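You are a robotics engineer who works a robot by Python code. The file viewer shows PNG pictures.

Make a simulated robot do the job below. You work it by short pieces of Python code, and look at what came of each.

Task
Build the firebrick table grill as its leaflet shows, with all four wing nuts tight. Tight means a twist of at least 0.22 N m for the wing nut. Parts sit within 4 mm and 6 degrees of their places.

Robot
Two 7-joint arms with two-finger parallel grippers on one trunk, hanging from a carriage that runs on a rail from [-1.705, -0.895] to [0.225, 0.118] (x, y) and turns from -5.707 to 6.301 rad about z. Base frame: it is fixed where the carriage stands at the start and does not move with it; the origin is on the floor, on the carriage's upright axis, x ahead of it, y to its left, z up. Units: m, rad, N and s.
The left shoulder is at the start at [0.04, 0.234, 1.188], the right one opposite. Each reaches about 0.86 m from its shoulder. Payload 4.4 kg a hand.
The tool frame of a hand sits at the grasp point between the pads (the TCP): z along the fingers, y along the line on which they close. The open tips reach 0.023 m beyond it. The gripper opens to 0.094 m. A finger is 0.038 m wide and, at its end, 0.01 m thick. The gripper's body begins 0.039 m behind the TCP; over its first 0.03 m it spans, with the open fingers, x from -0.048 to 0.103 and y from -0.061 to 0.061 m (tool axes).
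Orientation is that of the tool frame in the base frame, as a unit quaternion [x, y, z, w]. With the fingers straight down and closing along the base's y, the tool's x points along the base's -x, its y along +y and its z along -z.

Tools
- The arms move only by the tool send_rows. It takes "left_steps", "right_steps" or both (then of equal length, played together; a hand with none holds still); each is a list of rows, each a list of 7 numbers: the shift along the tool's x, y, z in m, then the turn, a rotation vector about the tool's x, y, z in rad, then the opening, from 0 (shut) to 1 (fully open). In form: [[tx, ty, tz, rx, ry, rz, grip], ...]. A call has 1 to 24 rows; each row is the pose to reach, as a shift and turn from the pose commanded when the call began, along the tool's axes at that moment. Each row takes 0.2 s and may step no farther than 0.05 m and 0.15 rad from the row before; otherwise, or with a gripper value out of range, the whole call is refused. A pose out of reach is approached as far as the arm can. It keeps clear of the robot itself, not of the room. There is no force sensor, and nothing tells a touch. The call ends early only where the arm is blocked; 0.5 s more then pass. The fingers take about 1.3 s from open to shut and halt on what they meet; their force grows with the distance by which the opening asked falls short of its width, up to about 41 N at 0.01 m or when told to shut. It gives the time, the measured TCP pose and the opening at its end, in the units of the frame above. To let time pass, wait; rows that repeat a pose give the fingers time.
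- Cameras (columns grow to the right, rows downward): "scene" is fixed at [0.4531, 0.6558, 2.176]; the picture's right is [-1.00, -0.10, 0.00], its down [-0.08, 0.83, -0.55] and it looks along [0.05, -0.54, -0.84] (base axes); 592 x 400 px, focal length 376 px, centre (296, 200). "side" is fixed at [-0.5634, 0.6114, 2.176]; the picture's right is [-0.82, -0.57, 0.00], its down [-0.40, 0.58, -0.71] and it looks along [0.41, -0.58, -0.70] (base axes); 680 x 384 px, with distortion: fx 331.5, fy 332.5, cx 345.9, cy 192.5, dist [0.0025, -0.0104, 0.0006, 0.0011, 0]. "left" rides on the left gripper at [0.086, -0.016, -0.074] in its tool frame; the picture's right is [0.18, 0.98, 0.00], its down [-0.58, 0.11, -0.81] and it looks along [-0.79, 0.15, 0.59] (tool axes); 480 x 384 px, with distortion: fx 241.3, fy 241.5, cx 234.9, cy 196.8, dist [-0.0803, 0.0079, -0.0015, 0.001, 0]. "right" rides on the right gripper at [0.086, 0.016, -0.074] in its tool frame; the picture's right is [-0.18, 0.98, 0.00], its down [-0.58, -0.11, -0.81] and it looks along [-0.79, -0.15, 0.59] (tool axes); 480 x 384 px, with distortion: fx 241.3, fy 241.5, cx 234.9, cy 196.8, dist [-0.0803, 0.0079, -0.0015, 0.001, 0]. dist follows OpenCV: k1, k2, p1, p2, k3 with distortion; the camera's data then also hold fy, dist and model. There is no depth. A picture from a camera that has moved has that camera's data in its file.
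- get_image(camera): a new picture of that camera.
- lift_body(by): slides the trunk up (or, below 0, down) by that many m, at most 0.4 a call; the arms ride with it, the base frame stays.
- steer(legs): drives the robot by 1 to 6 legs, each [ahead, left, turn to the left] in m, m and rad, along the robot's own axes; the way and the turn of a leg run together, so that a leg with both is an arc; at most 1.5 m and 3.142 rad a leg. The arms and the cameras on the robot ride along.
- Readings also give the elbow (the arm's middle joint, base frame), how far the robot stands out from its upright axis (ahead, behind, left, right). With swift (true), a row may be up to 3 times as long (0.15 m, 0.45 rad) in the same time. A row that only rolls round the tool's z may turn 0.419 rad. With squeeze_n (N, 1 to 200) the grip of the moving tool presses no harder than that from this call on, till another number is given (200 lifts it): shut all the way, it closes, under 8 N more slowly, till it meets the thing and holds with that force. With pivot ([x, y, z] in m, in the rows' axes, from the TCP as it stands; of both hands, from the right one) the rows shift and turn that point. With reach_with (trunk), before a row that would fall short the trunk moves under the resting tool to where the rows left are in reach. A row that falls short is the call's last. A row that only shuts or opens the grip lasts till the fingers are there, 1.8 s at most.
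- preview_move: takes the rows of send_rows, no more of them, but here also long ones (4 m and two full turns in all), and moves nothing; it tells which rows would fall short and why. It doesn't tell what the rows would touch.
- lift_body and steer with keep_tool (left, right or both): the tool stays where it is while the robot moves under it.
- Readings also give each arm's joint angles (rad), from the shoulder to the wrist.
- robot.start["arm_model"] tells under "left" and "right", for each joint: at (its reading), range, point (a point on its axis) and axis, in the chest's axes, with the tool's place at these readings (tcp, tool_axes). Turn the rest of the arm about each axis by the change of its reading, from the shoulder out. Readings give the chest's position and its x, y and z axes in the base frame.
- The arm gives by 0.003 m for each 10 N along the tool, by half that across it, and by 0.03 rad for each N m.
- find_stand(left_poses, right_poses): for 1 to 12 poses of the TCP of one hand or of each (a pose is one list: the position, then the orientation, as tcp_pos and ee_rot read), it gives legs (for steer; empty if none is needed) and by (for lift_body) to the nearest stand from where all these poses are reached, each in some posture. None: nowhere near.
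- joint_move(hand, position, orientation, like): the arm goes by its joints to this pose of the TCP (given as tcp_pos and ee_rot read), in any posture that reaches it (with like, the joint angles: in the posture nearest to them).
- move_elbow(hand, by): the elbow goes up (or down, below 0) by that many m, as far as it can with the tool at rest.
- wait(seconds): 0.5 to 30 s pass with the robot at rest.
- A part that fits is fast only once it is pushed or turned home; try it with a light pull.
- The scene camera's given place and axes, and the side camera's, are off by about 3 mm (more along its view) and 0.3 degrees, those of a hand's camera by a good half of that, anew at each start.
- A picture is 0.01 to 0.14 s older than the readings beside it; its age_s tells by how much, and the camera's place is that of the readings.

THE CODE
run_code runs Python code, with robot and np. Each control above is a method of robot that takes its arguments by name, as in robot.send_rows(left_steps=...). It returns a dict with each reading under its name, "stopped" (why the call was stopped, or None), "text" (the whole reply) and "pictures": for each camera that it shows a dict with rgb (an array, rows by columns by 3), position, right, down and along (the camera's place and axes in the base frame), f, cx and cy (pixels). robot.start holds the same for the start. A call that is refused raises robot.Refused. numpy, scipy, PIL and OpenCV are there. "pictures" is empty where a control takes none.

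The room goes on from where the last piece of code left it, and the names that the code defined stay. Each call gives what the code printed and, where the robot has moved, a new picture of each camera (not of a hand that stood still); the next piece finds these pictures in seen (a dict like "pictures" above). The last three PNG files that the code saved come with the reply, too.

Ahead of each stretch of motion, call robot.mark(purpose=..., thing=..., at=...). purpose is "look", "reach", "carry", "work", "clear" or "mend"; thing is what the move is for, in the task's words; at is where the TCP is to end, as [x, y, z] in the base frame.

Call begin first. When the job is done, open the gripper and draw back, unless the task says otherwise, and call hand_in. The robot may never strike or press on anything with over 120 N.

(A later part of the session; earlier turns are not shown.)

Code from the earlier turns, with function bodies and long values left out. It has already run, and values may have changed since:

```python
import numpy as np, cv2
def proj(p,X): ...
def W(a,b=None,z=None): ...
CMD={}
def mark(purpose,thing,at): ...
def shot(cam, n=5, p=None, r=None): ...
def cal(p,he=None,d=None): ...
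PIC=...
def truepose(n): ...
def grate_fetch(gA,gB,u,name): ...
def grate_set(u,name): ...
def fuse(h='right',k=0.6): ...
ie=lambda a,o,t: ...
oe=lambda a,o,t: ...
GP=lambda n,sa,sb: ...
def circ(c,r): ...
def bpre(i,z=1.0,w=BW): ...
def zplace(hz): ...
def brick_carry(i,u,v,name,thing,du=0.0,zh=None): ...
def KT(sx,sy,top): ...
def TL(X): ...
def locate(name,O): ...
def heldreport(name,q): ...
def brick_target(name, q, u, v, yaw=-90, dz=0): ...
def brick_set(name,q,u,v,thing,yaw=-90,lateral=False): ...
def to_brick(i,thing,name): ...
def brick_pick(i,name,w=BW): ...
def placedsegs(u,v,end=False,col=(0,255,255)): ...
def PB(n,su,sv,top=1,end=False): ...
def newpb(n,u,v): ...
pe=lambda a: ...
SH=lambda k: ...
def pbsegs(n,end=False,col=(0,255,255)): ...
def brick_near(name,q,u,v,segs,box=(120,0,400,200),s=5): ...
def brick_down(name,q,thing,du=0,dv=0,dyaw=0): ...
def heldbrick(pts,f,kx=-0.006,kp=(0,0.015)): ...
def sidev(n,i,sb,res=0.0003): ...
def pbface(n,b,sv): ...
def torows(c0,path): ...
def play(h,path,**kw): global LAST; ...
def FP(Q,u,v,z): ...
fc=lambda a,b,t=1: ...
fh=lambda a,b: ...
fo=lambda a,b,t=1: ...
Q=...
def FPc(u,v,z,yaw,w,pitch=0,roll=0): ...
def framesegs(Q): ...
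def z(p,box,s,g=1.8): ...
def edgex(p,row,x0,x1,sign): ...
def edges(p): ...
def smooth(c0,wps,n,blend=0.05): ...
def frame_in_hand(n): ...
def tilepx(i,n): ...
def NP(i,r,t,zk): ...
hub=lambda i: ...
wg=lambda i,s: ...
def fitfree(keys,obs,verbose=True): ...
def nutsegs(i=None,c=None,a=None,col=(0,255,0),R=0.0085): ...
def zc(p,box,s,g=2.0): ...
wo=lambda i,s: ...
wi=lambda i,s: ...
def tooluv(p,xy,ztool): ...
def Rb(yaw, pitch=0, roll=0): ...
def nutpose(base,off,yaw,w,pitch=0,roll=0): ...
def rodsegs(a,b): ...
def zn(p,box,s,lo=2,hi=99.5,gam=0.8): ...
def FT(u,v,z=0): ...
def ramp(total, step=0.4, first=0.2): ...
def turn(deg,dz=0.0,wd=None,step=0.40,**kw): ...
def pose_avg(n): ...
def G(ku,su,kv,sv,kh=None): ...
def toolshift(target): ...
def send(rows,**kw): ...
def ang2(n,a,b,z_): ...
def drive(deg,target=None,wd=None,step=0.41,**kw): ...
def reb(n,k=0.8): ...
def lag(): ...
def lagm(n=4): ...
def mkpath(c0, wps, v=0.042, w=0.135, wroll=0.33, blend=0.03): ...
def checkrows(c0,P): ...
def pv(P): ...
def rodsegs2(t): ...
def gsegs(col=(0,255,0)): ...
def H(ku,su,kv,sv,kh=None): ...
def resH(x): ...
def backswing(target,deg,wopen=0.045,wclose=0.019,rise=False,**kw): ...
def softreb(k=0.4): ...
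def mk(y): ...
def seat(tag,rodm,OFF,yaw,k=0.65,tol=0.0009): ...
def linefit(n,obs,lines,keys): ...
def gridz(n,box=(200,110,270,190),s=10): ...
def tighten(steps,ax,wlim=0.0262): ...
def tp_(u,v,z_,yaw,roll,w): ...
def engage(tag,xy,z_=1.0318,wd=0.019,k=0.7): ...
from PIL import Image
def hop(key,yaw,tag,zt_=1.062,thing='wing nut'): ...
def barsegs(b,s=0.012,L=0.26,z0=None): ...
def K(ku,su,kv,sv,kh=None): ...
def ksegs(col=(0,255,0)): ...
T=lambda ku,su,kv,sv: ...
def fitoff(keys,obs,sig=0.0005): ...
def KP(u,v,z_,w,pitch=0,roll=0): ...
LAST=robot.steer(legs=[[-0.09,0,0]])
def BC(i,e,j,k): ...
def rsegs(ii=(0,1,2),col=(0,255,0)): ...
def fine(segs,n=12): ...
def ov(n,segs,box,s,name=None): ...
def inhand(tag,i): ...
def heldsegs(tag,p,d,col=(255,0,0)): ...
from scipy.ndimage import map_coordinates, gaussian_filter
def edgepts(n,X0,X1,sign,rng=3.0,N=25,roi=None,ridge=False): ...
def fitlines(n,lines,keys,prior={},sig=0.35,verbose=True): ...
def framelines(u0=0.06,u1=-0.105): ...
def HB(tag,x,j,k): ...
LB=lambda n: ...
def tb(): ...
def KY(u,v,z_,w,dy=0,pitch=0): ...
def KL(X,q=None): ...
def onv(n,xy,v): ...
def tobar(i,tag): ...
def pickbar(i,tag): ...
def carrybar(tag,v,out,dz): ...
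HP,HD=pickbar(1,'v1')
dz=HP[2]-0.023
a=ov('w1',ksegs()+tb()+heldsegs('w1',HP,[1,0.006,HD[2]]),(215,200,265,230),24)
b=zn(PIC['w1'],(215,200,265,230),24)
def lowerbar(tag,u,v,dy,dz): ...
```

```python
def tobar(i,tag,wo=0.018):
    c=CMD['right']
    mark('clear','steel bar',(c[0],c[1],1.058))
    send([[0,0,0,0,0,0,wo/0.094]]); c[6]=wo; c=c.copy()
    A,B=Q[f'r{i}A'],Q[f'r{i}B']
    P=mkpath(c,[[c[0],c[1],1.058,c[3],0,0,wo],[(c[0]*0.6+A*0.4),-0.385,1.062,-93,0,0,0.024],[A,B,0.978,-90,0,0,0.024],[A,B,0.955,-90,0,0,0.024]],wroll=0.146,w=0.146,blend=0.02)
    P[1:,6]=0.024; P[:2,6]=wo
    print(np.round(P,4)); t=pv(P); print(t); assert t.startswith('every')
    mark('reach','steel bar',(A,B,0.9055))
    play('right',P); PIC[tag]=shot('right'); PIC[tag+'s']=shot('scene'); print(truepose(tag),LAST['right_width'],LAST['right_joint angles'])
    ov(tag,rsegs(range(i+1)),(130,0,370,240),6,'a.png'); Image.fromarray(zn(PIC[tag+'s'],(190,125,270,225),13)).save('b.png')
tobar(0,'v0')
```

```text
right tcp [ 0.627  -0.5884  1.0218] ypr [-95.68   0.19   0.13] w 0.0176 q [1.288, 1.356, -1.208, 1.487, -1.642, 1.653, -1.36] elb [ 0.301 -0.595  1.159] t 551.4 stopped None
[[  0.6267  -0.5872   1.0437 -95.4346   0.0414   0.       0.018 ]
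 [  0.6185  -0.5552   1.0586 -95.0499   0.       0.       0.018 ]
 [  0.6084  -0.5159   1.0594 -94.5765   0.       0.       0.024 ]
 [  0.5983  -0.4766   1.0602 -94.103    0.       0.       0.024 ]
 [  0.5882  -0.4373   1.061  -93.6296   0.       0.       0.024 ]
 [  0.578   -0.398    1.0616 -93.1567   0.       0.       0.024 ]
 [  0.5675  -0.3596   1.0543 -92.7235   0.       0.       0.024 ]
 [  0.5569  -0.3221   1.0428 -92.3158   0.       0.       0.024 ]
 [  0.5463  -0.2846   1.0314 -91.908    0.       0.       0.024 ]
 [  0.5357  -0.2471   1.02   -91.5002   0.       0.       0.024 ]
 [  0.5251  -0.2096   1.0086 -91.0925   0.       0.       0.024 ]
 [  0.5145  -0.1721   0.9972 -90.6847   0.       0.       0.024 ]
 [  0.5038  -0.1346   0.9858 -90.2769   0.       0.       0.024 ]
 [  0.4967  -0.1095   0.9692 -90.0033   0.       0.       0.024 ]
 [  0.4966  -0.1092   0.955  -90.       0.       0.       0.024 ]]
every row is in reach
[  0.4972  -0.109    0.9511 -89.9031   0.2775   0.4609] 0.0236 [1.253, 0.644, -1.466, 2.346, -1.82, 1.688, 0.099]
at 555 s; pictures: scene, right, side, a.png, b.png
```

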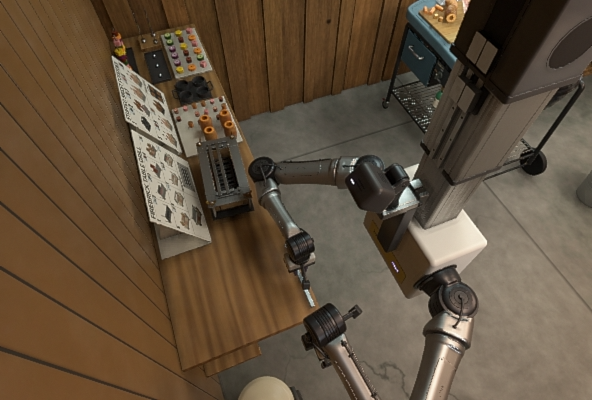

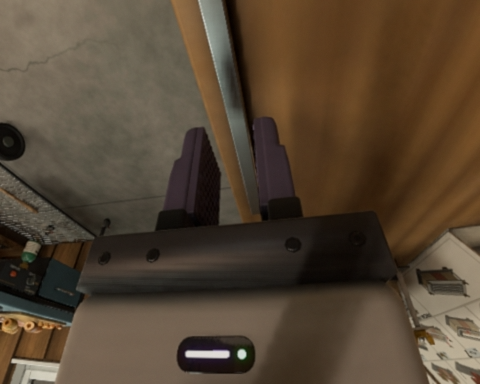

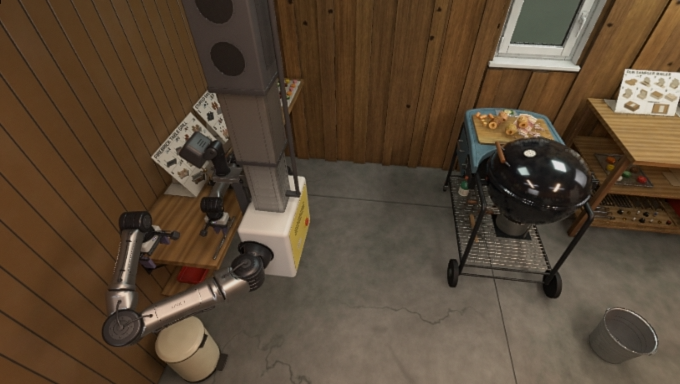

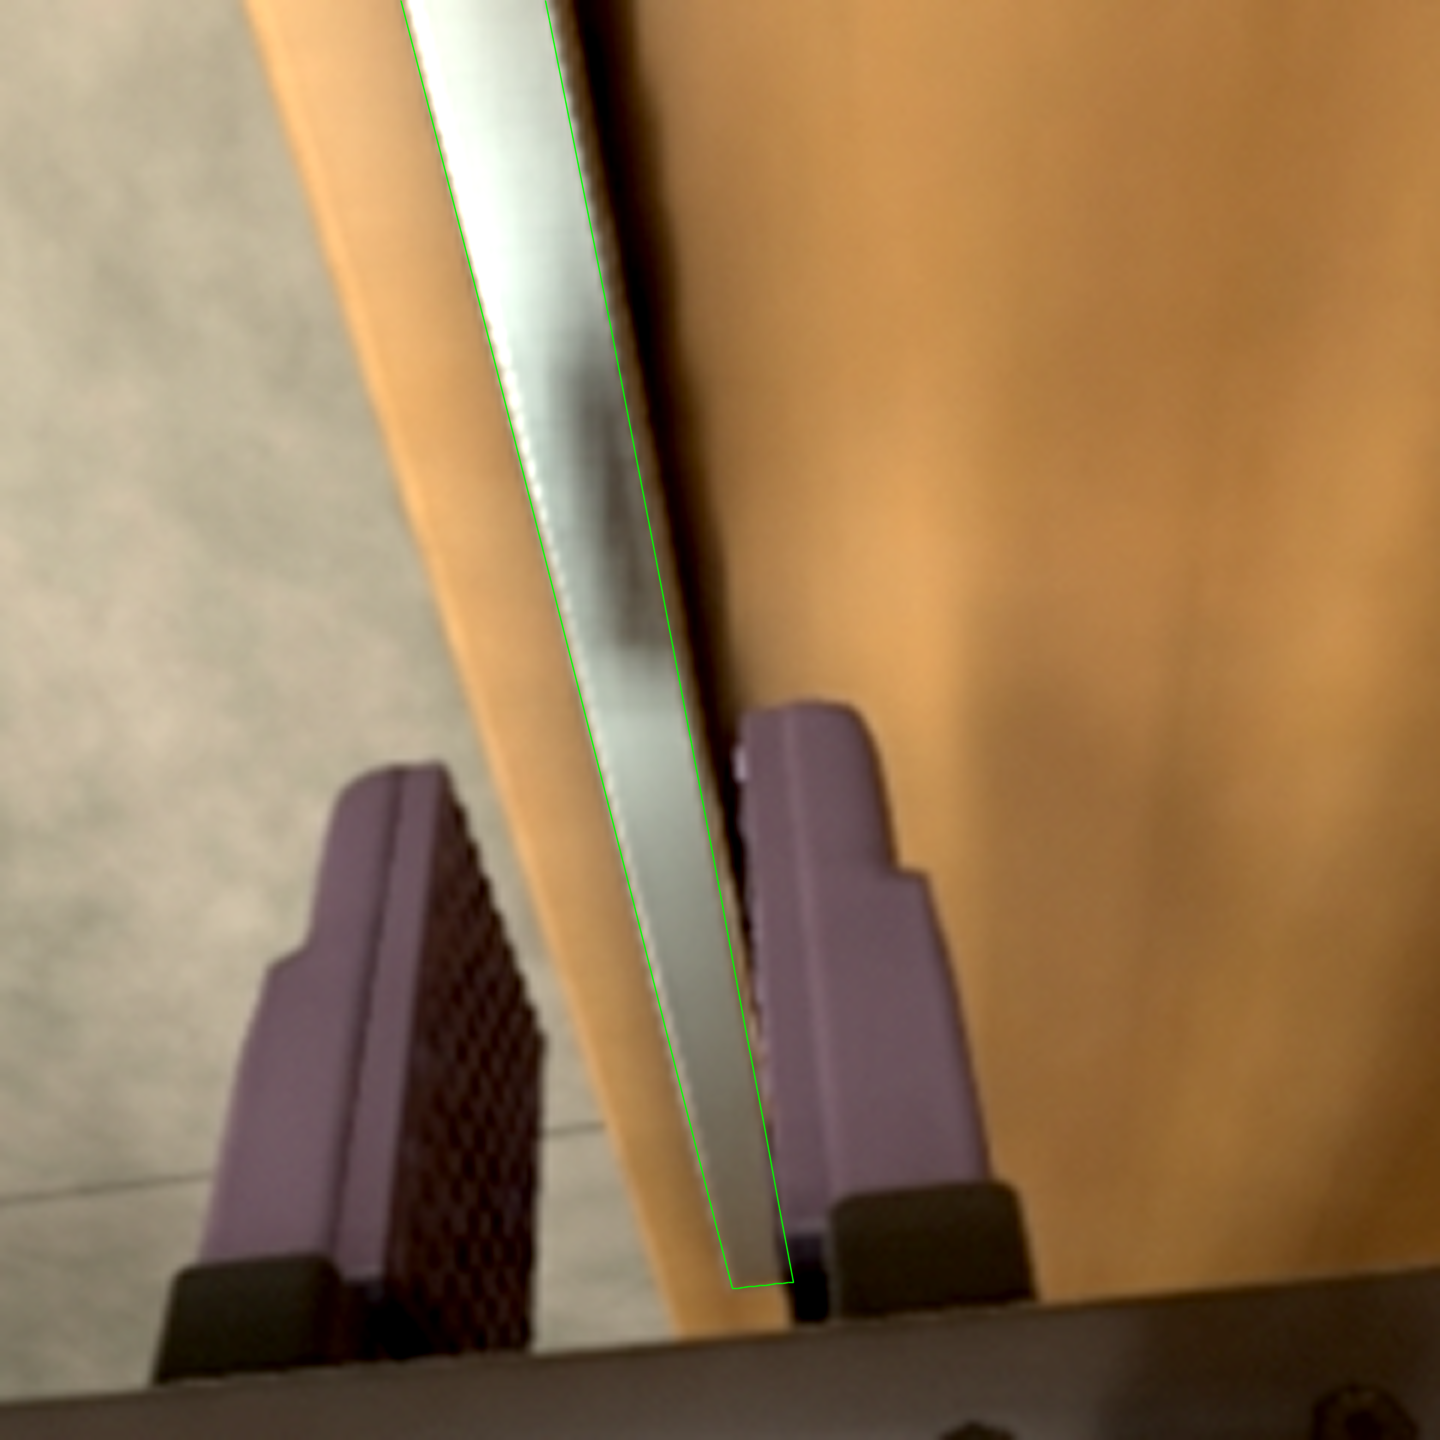

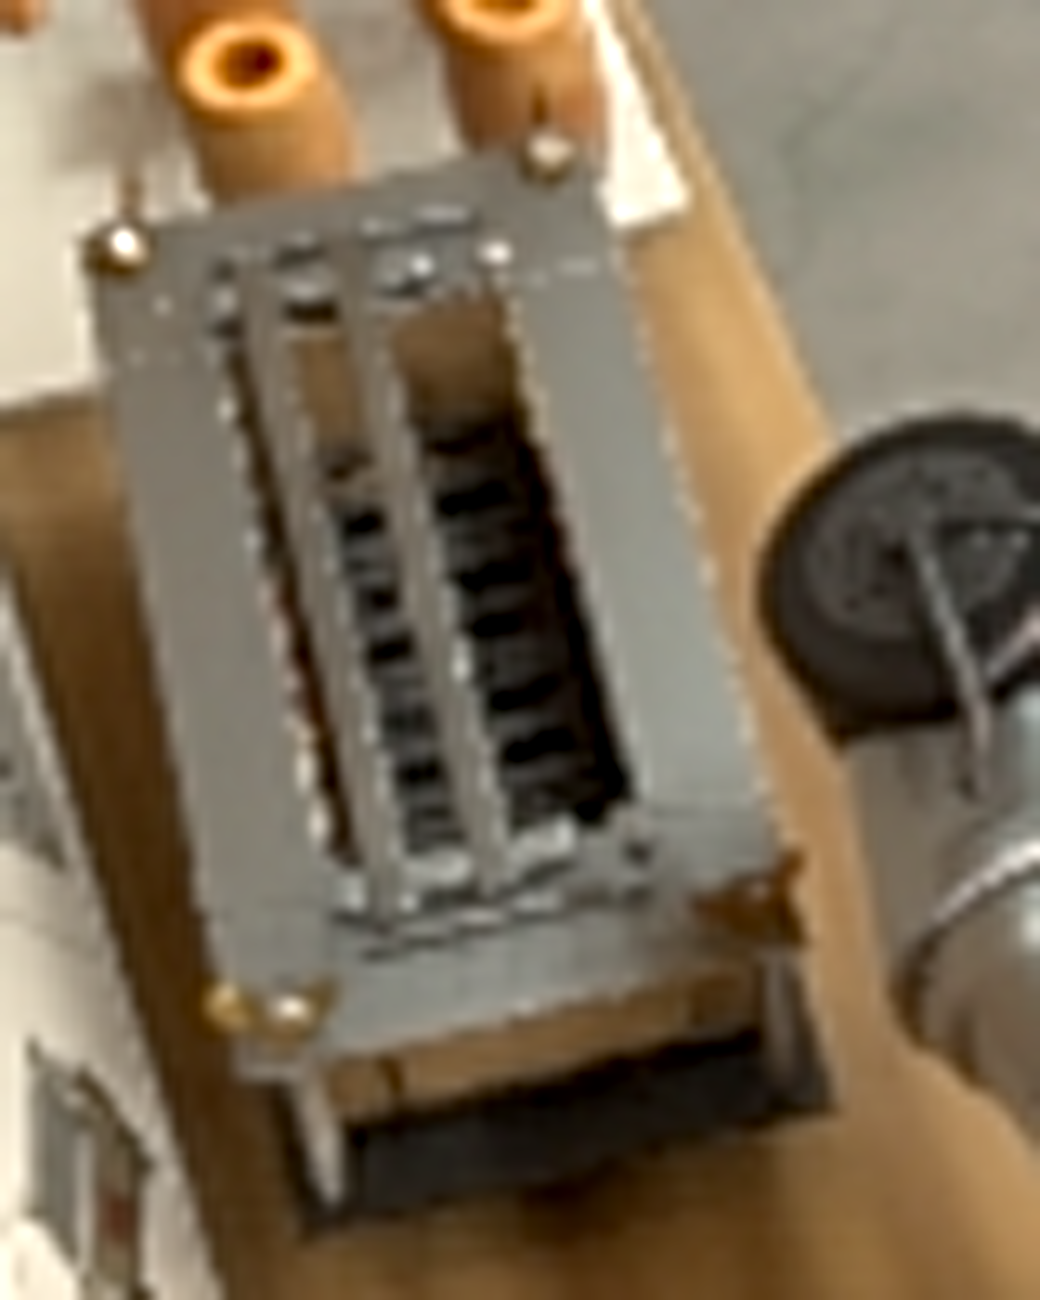

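```python
Q['r0A']=0.4969
HP,HD=pickbar(0,'v0'); print(HP,HD); dz=HP[2]-0.023
carrybar('v0',-0.031+0.0002,'w0',dz)
_=ov('w0',ksegs()+tb()+heldsegs('w0',HP,[1,0.006,HD[2]]),(60,0,420,250),5,'a.png')
a=ov('w0',ksegs()+tb()+heldsegs('w0',HP,[1,0.006,HD[2]]),(215,195,320,230),16); b=zn(PIC['w0'],(215,195,320,230),16)
Image.fromarray(np.vstack([a,b])).save('b.png')
```

```text
grip [  0.4974  -0.1116   0.9062 -89.8354   0.1638   0.3983] 0.0117
[ 0.0025 -0.0001  0.0214] [ 1.      0.0029 -0.0028]
hover [  0.5963  -0.5832   1.0455 -95.1039   0.0649   0.3049] [ 0.0008 -0.0301  0.0509] [  0.5961  -0.5845   1.0439 -95.4369   0.       0.       0.    ] 0.0117
at 561 s; pictures: scene, right, side, a.png, b.png
```

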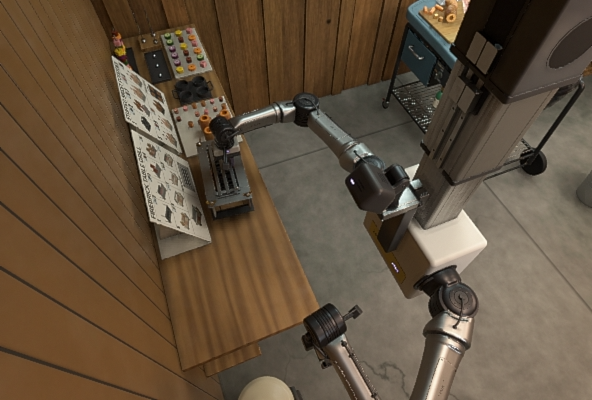

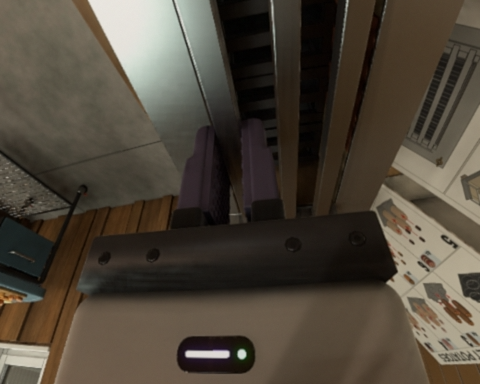

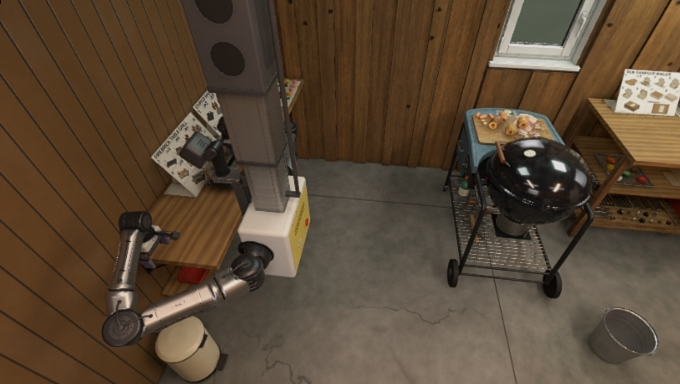

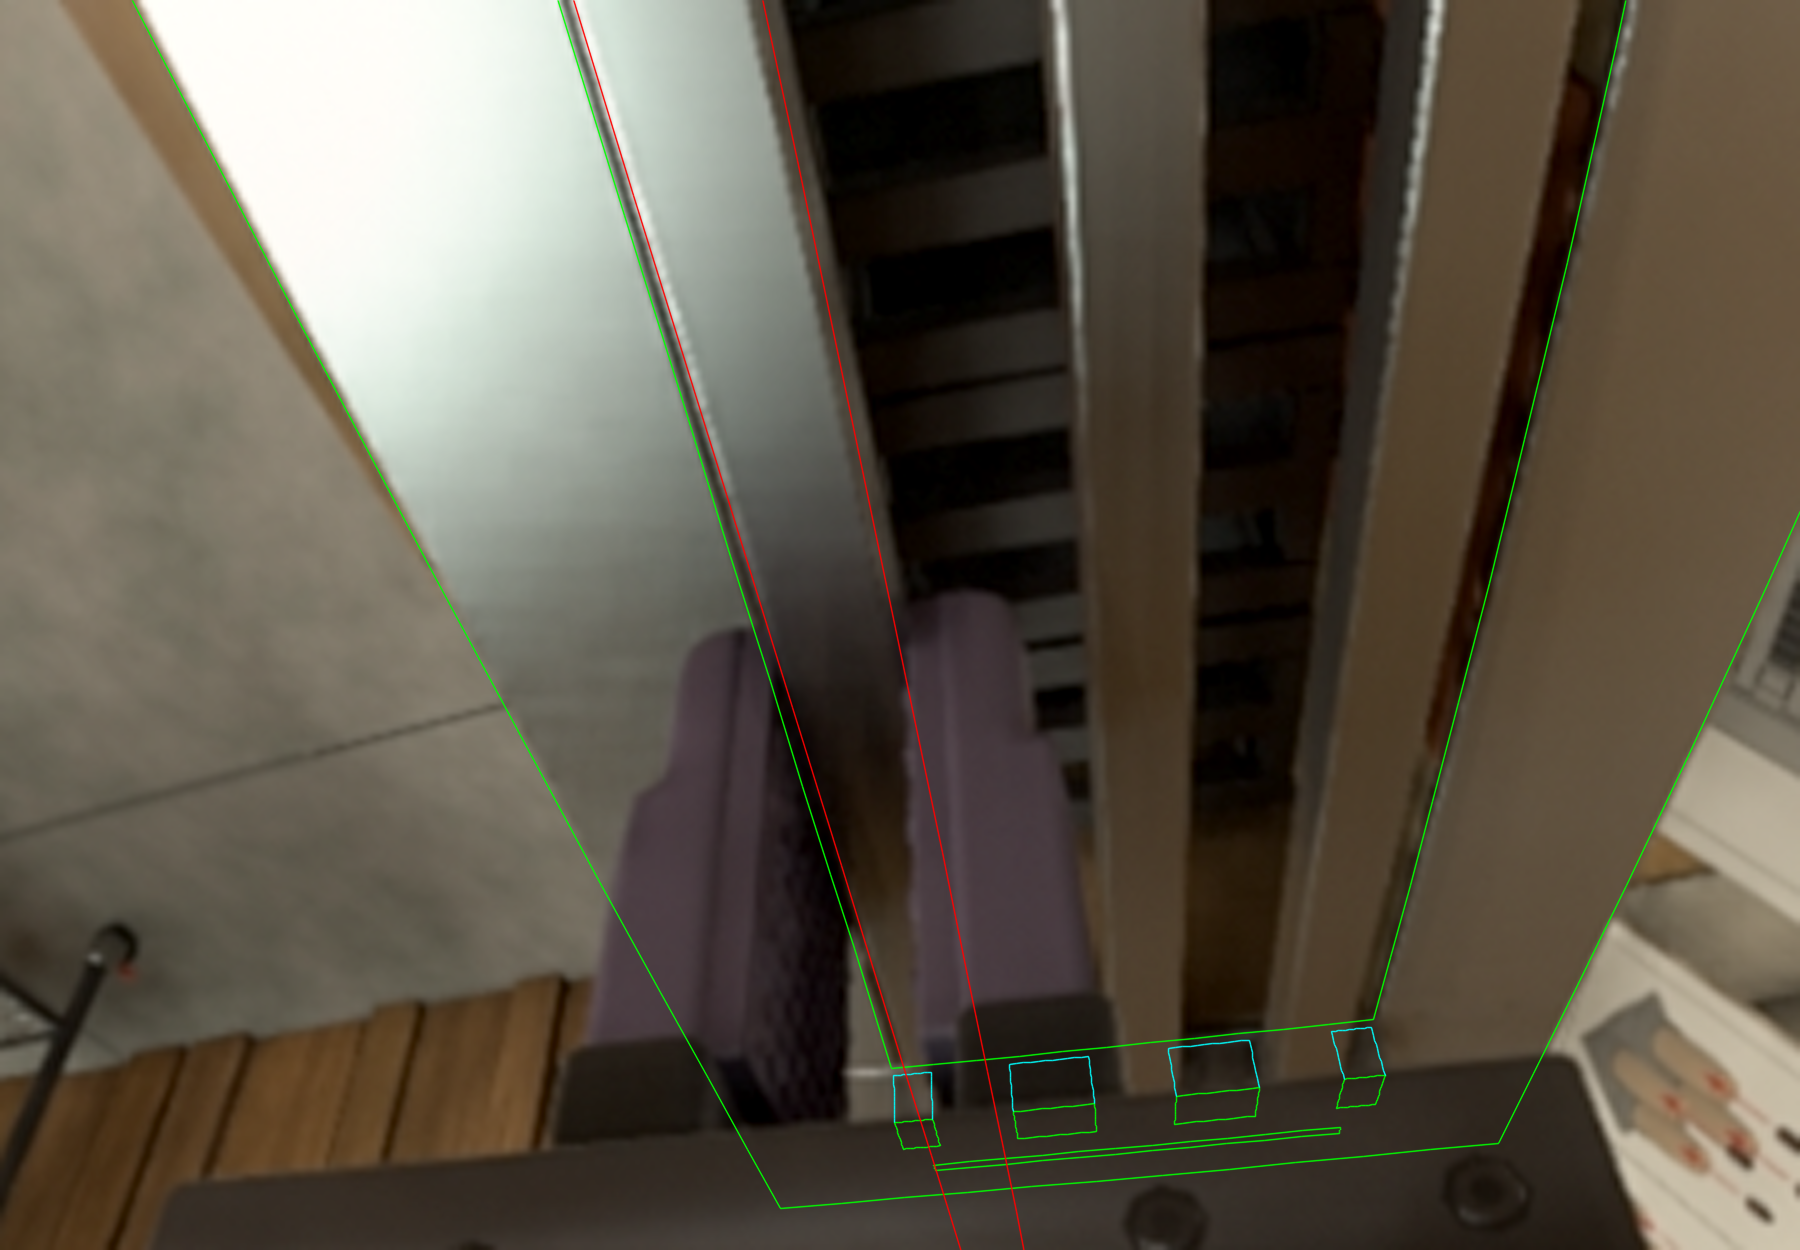

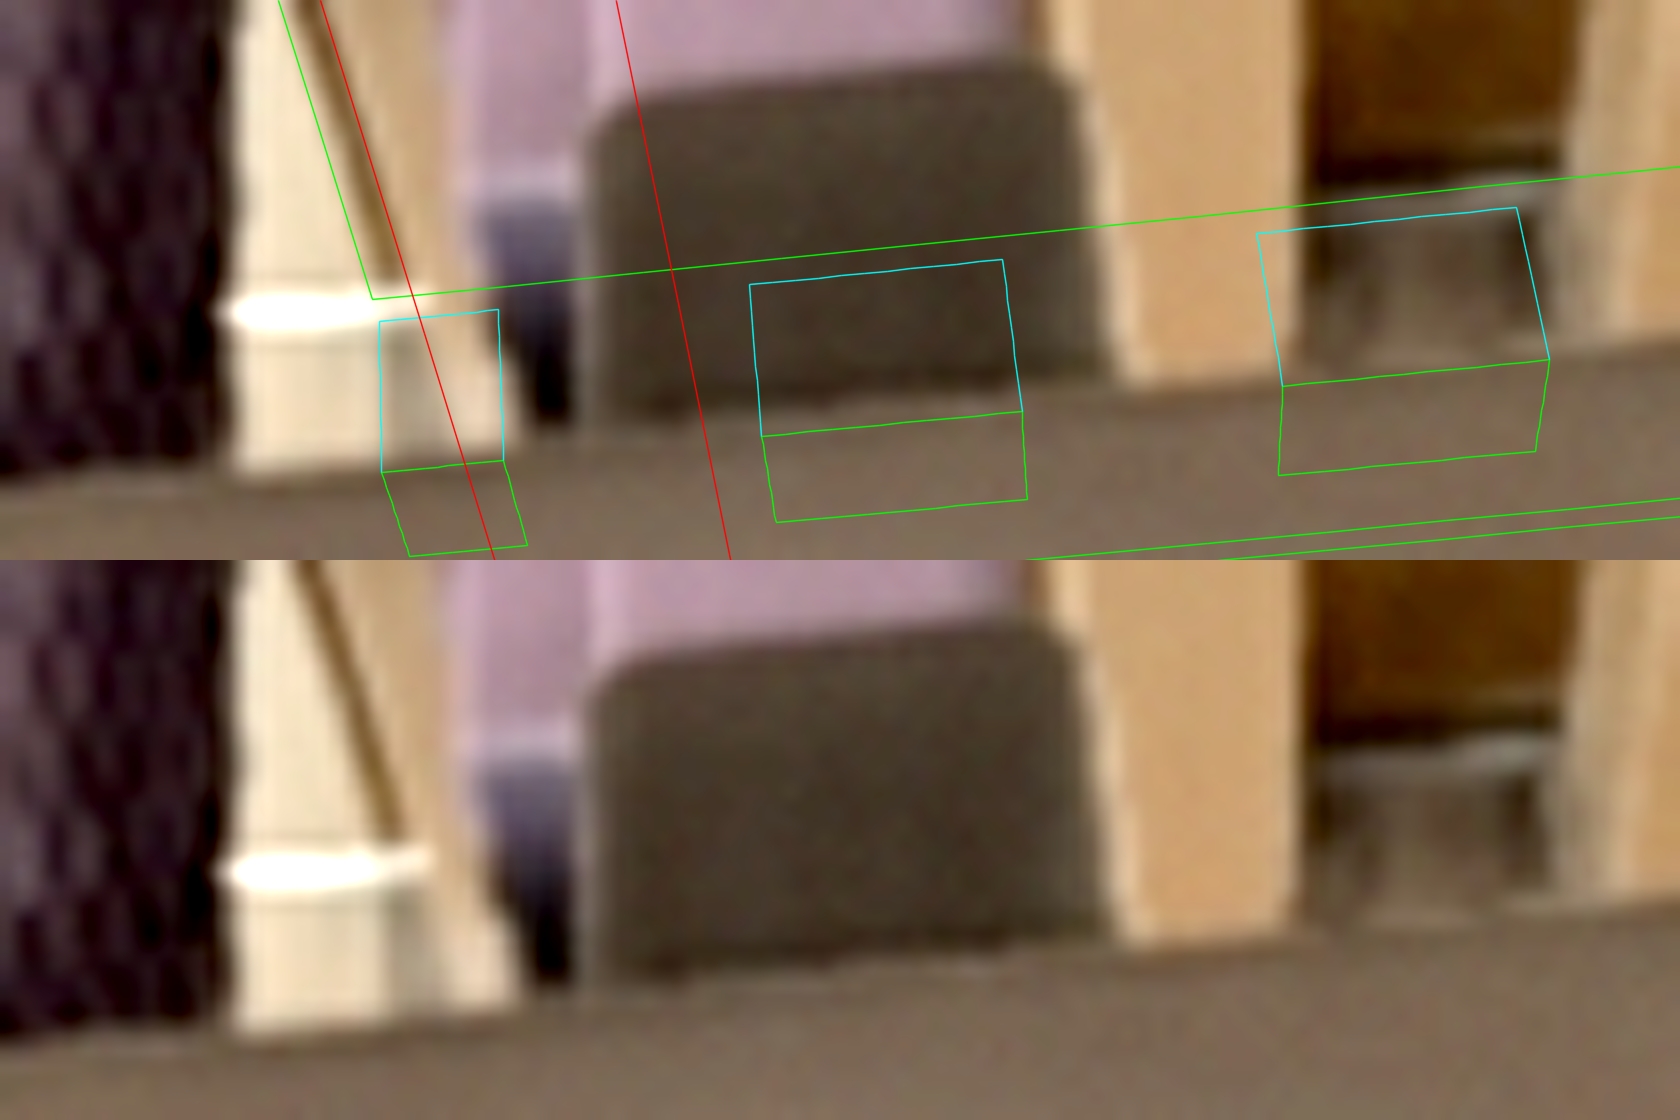

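```python
lowerbar('w0',-0.0015,-0.0306,0.15,dz)
```

```text
[  0.5951  -0.5862   1.023  -95.6536   0.0429   0.2229] [-0.0023 -0.031   0.0284] [  0.5956  -0.5854   1.0222 -95.6369   0.1      0.       0.    ] 0.0117
   bar left 25 before -0.8 after (np.float64(-0.06), np.float64(0.12))
   bar right bottom 23 before -0.3 after (np.float64(0.05), np.float64(0.42))
{'hy': (-0.0, 0.0001), 'hpit': (0.0164, 0.0114)}
   bar left 25 before 0.0 after (np.float64(0.1), np.float64(0.21))
   bar right bottom 23 before -0.1 after (np.float64(-0.04), np.float64(0.09))
{'hy': (-0.0001, 0.0001), 'hpit': (-0.0029, 0.0111)}
u     110  112  114  116  118  120  122  124  126  128  130  132  134  136  138  140  142  144  146  148
  31   50   49   50   55   60   59   51   42   43   51   54   49   43   46   56   66   71   72   72   72
   0   64   64   66   68   68   61   48   40   45   58   65   61   53   54   63   72   77   77   77   78
 -31   66   68   73   80   84   77   60   45   43   55   67   66   58   57   67   79   86   87   88   88
at 562 s; pictures: scene, right, side, a.png, b.png
```

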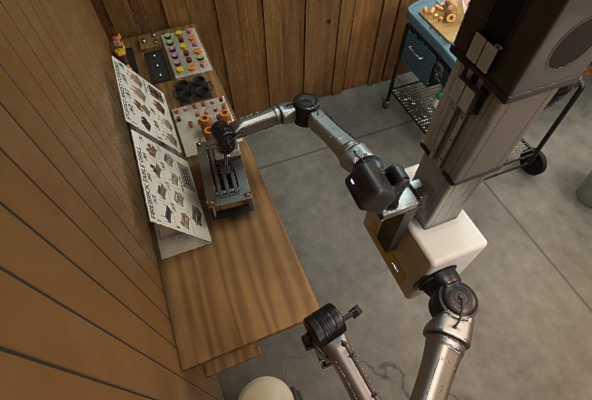

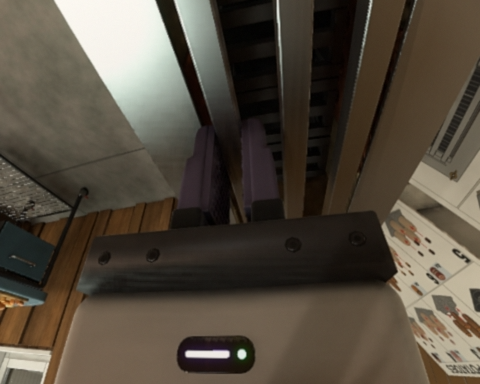

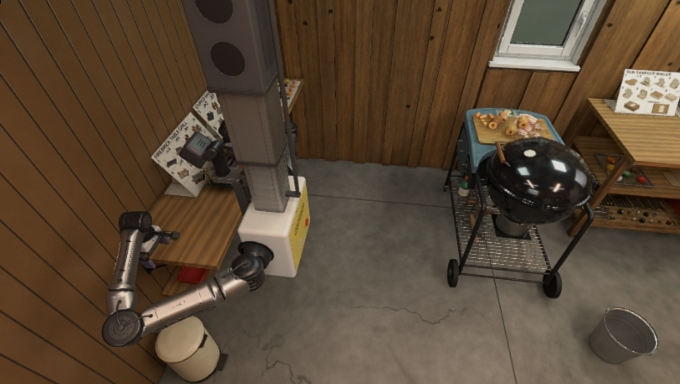

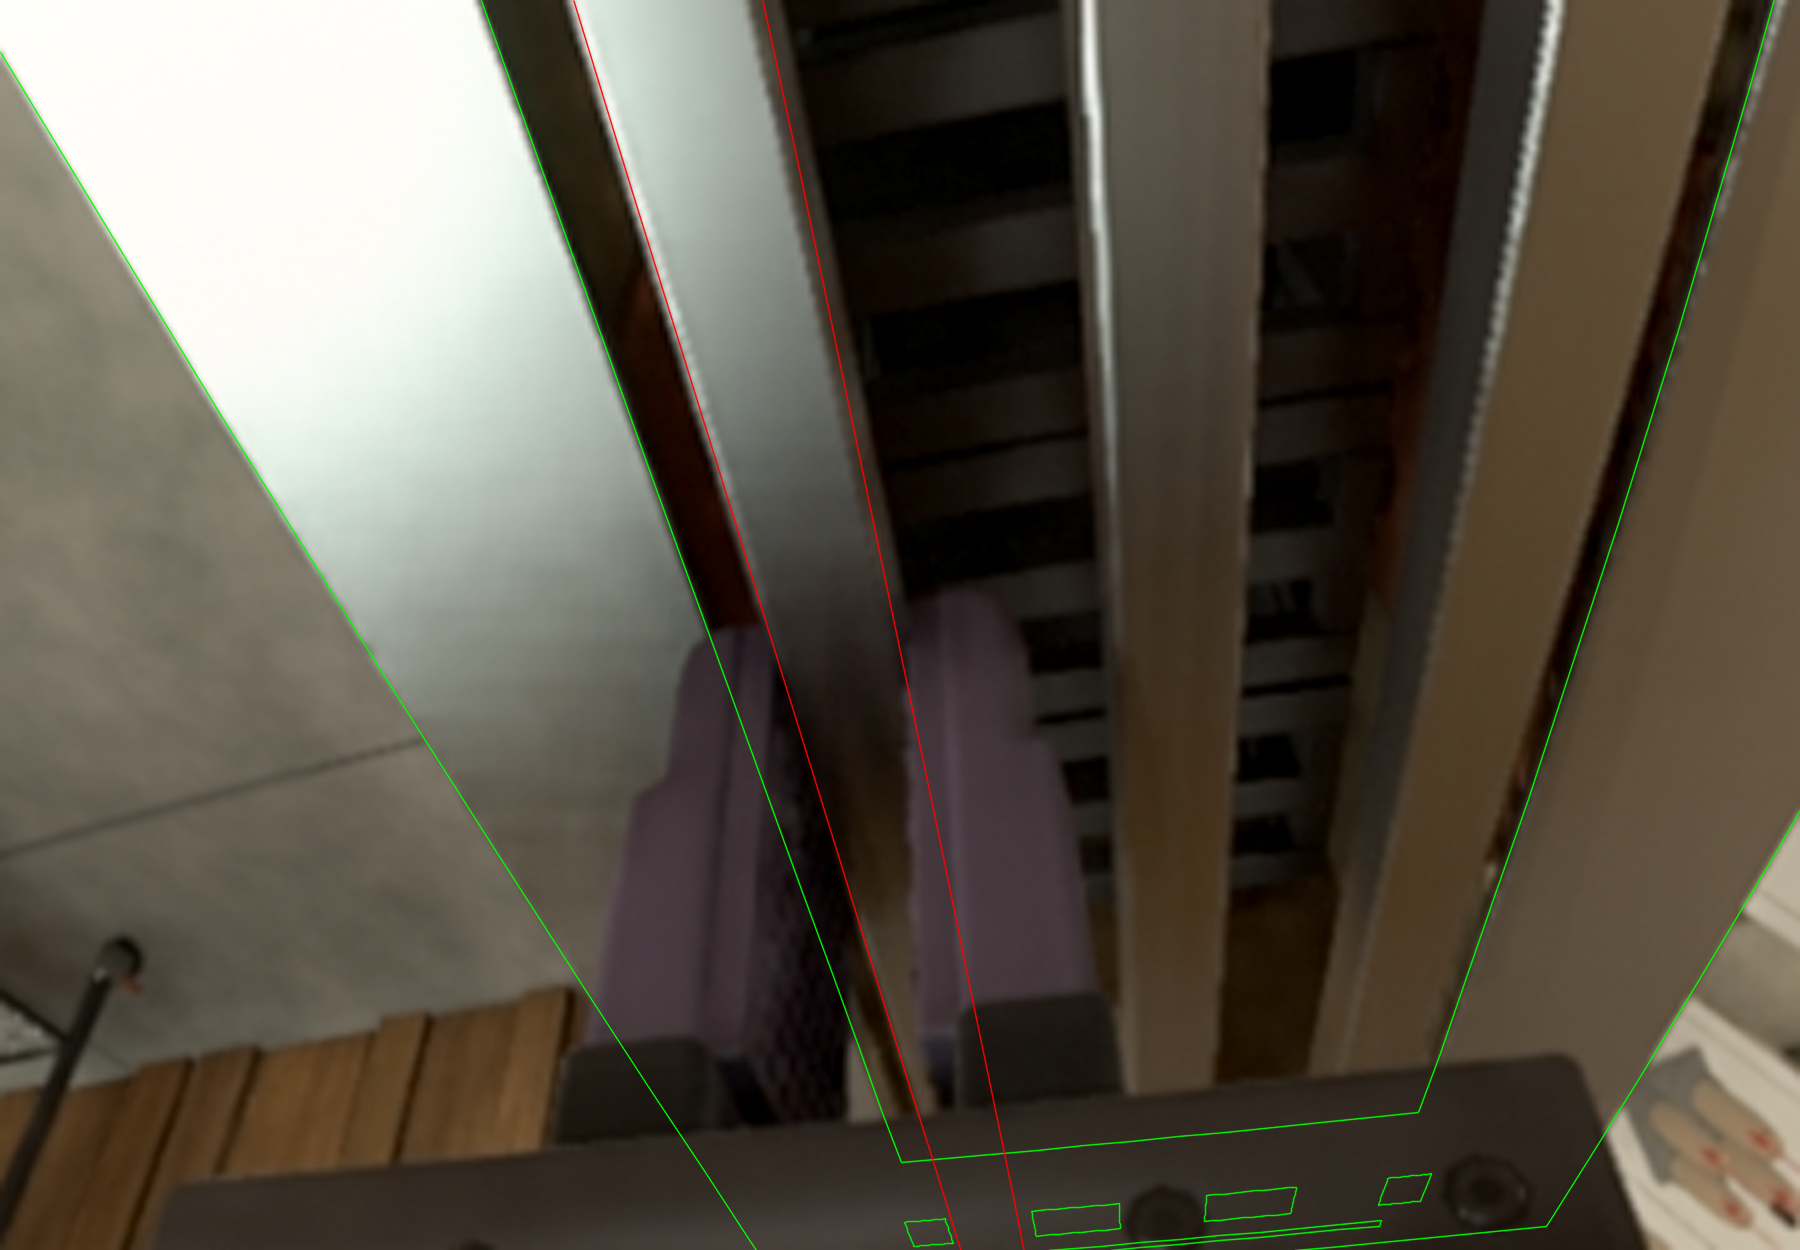

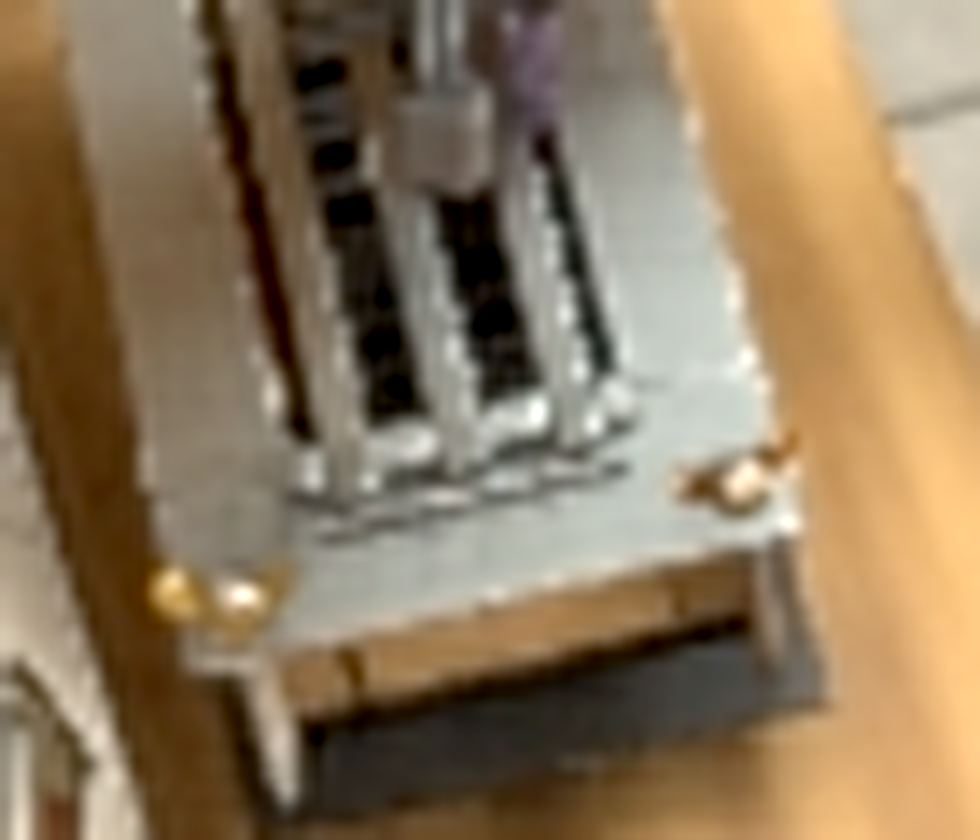

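```python
c=CMD['right']; end=KY(0.16,-0.015,1.19,0.094,0.15)
mark('clear','steel bar',end[:3])
send([[0,0,0,0,0,0,0.018/0.094]]); c[6]=0.018; c=c.copy()
P=mkpath(c,[[c[0],c[1],1.075,c[3],0,0,0.018],end],wroll=0.146,w=0.146,blend=0.03)
P[:,6]=np.where(P[:,2]<1.075,0.018,0.094); print(np.round(P,4)); t=pv(P); print(t); assert t.startswith('every')
play('right',P); PIC['end']=shot('right'); PIC['ends']=shot('scene'); print(truepose('end'),LAST['right_width'])
Image.fromarray(zn(PIC['end'],(130,0,370,230),7)).save('a.png')
_=ov('end',ksegs(),(130,0,370,230),7,'b.png')
Image.fromarray(zn(PIC['ends'],(160,90,300,240),9)).save('c.png')
```

```text
right tcp [ 0.5952 -0.5876  1.0234] ypr [-95.68   0.13   0.22] w 0.0178 q [1.276, 1.449, -1.225, 1.604, -1.606, 1.621, -1.325] elb [ 0.271 -0.602  1.167] t 562.6 stopped None
[[  0.5956  -0.5854   1.0408 -95.6369   0.0647   0.       0.018 ]
 [  0.5973  -0.5772   1.0763 -95.6369   0.0087   0.       0.094 ]
 [  0.6027  -0.5499   1.1007 -95.6369   0.       0.       0.094 ]
 [  0.6087  -0.5201   1.1222 -95.6369   0.       0.       0.094 ]
 [  0.6146  -0.4903   1.1437 -95.6369   0.       0.       0.094 ]
 [  0.6206  -0.4605   1.1652 -95.6369   0.       0.       0.094 ]
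 [  0.6253  -0.4367   1.1825 -95.6369   0.       0.       0.094 ]
 [  0.6274  -0.4263   1.19   -95.6369   0.       0.       0.094 ]]
every row is in reach
[  0.6267  -0.4268   1.1896 -95.7165   0.0938   0.071 ] 0.094
at 565 s; pictures: scene, right, side, a.png, b.png, c.png
```

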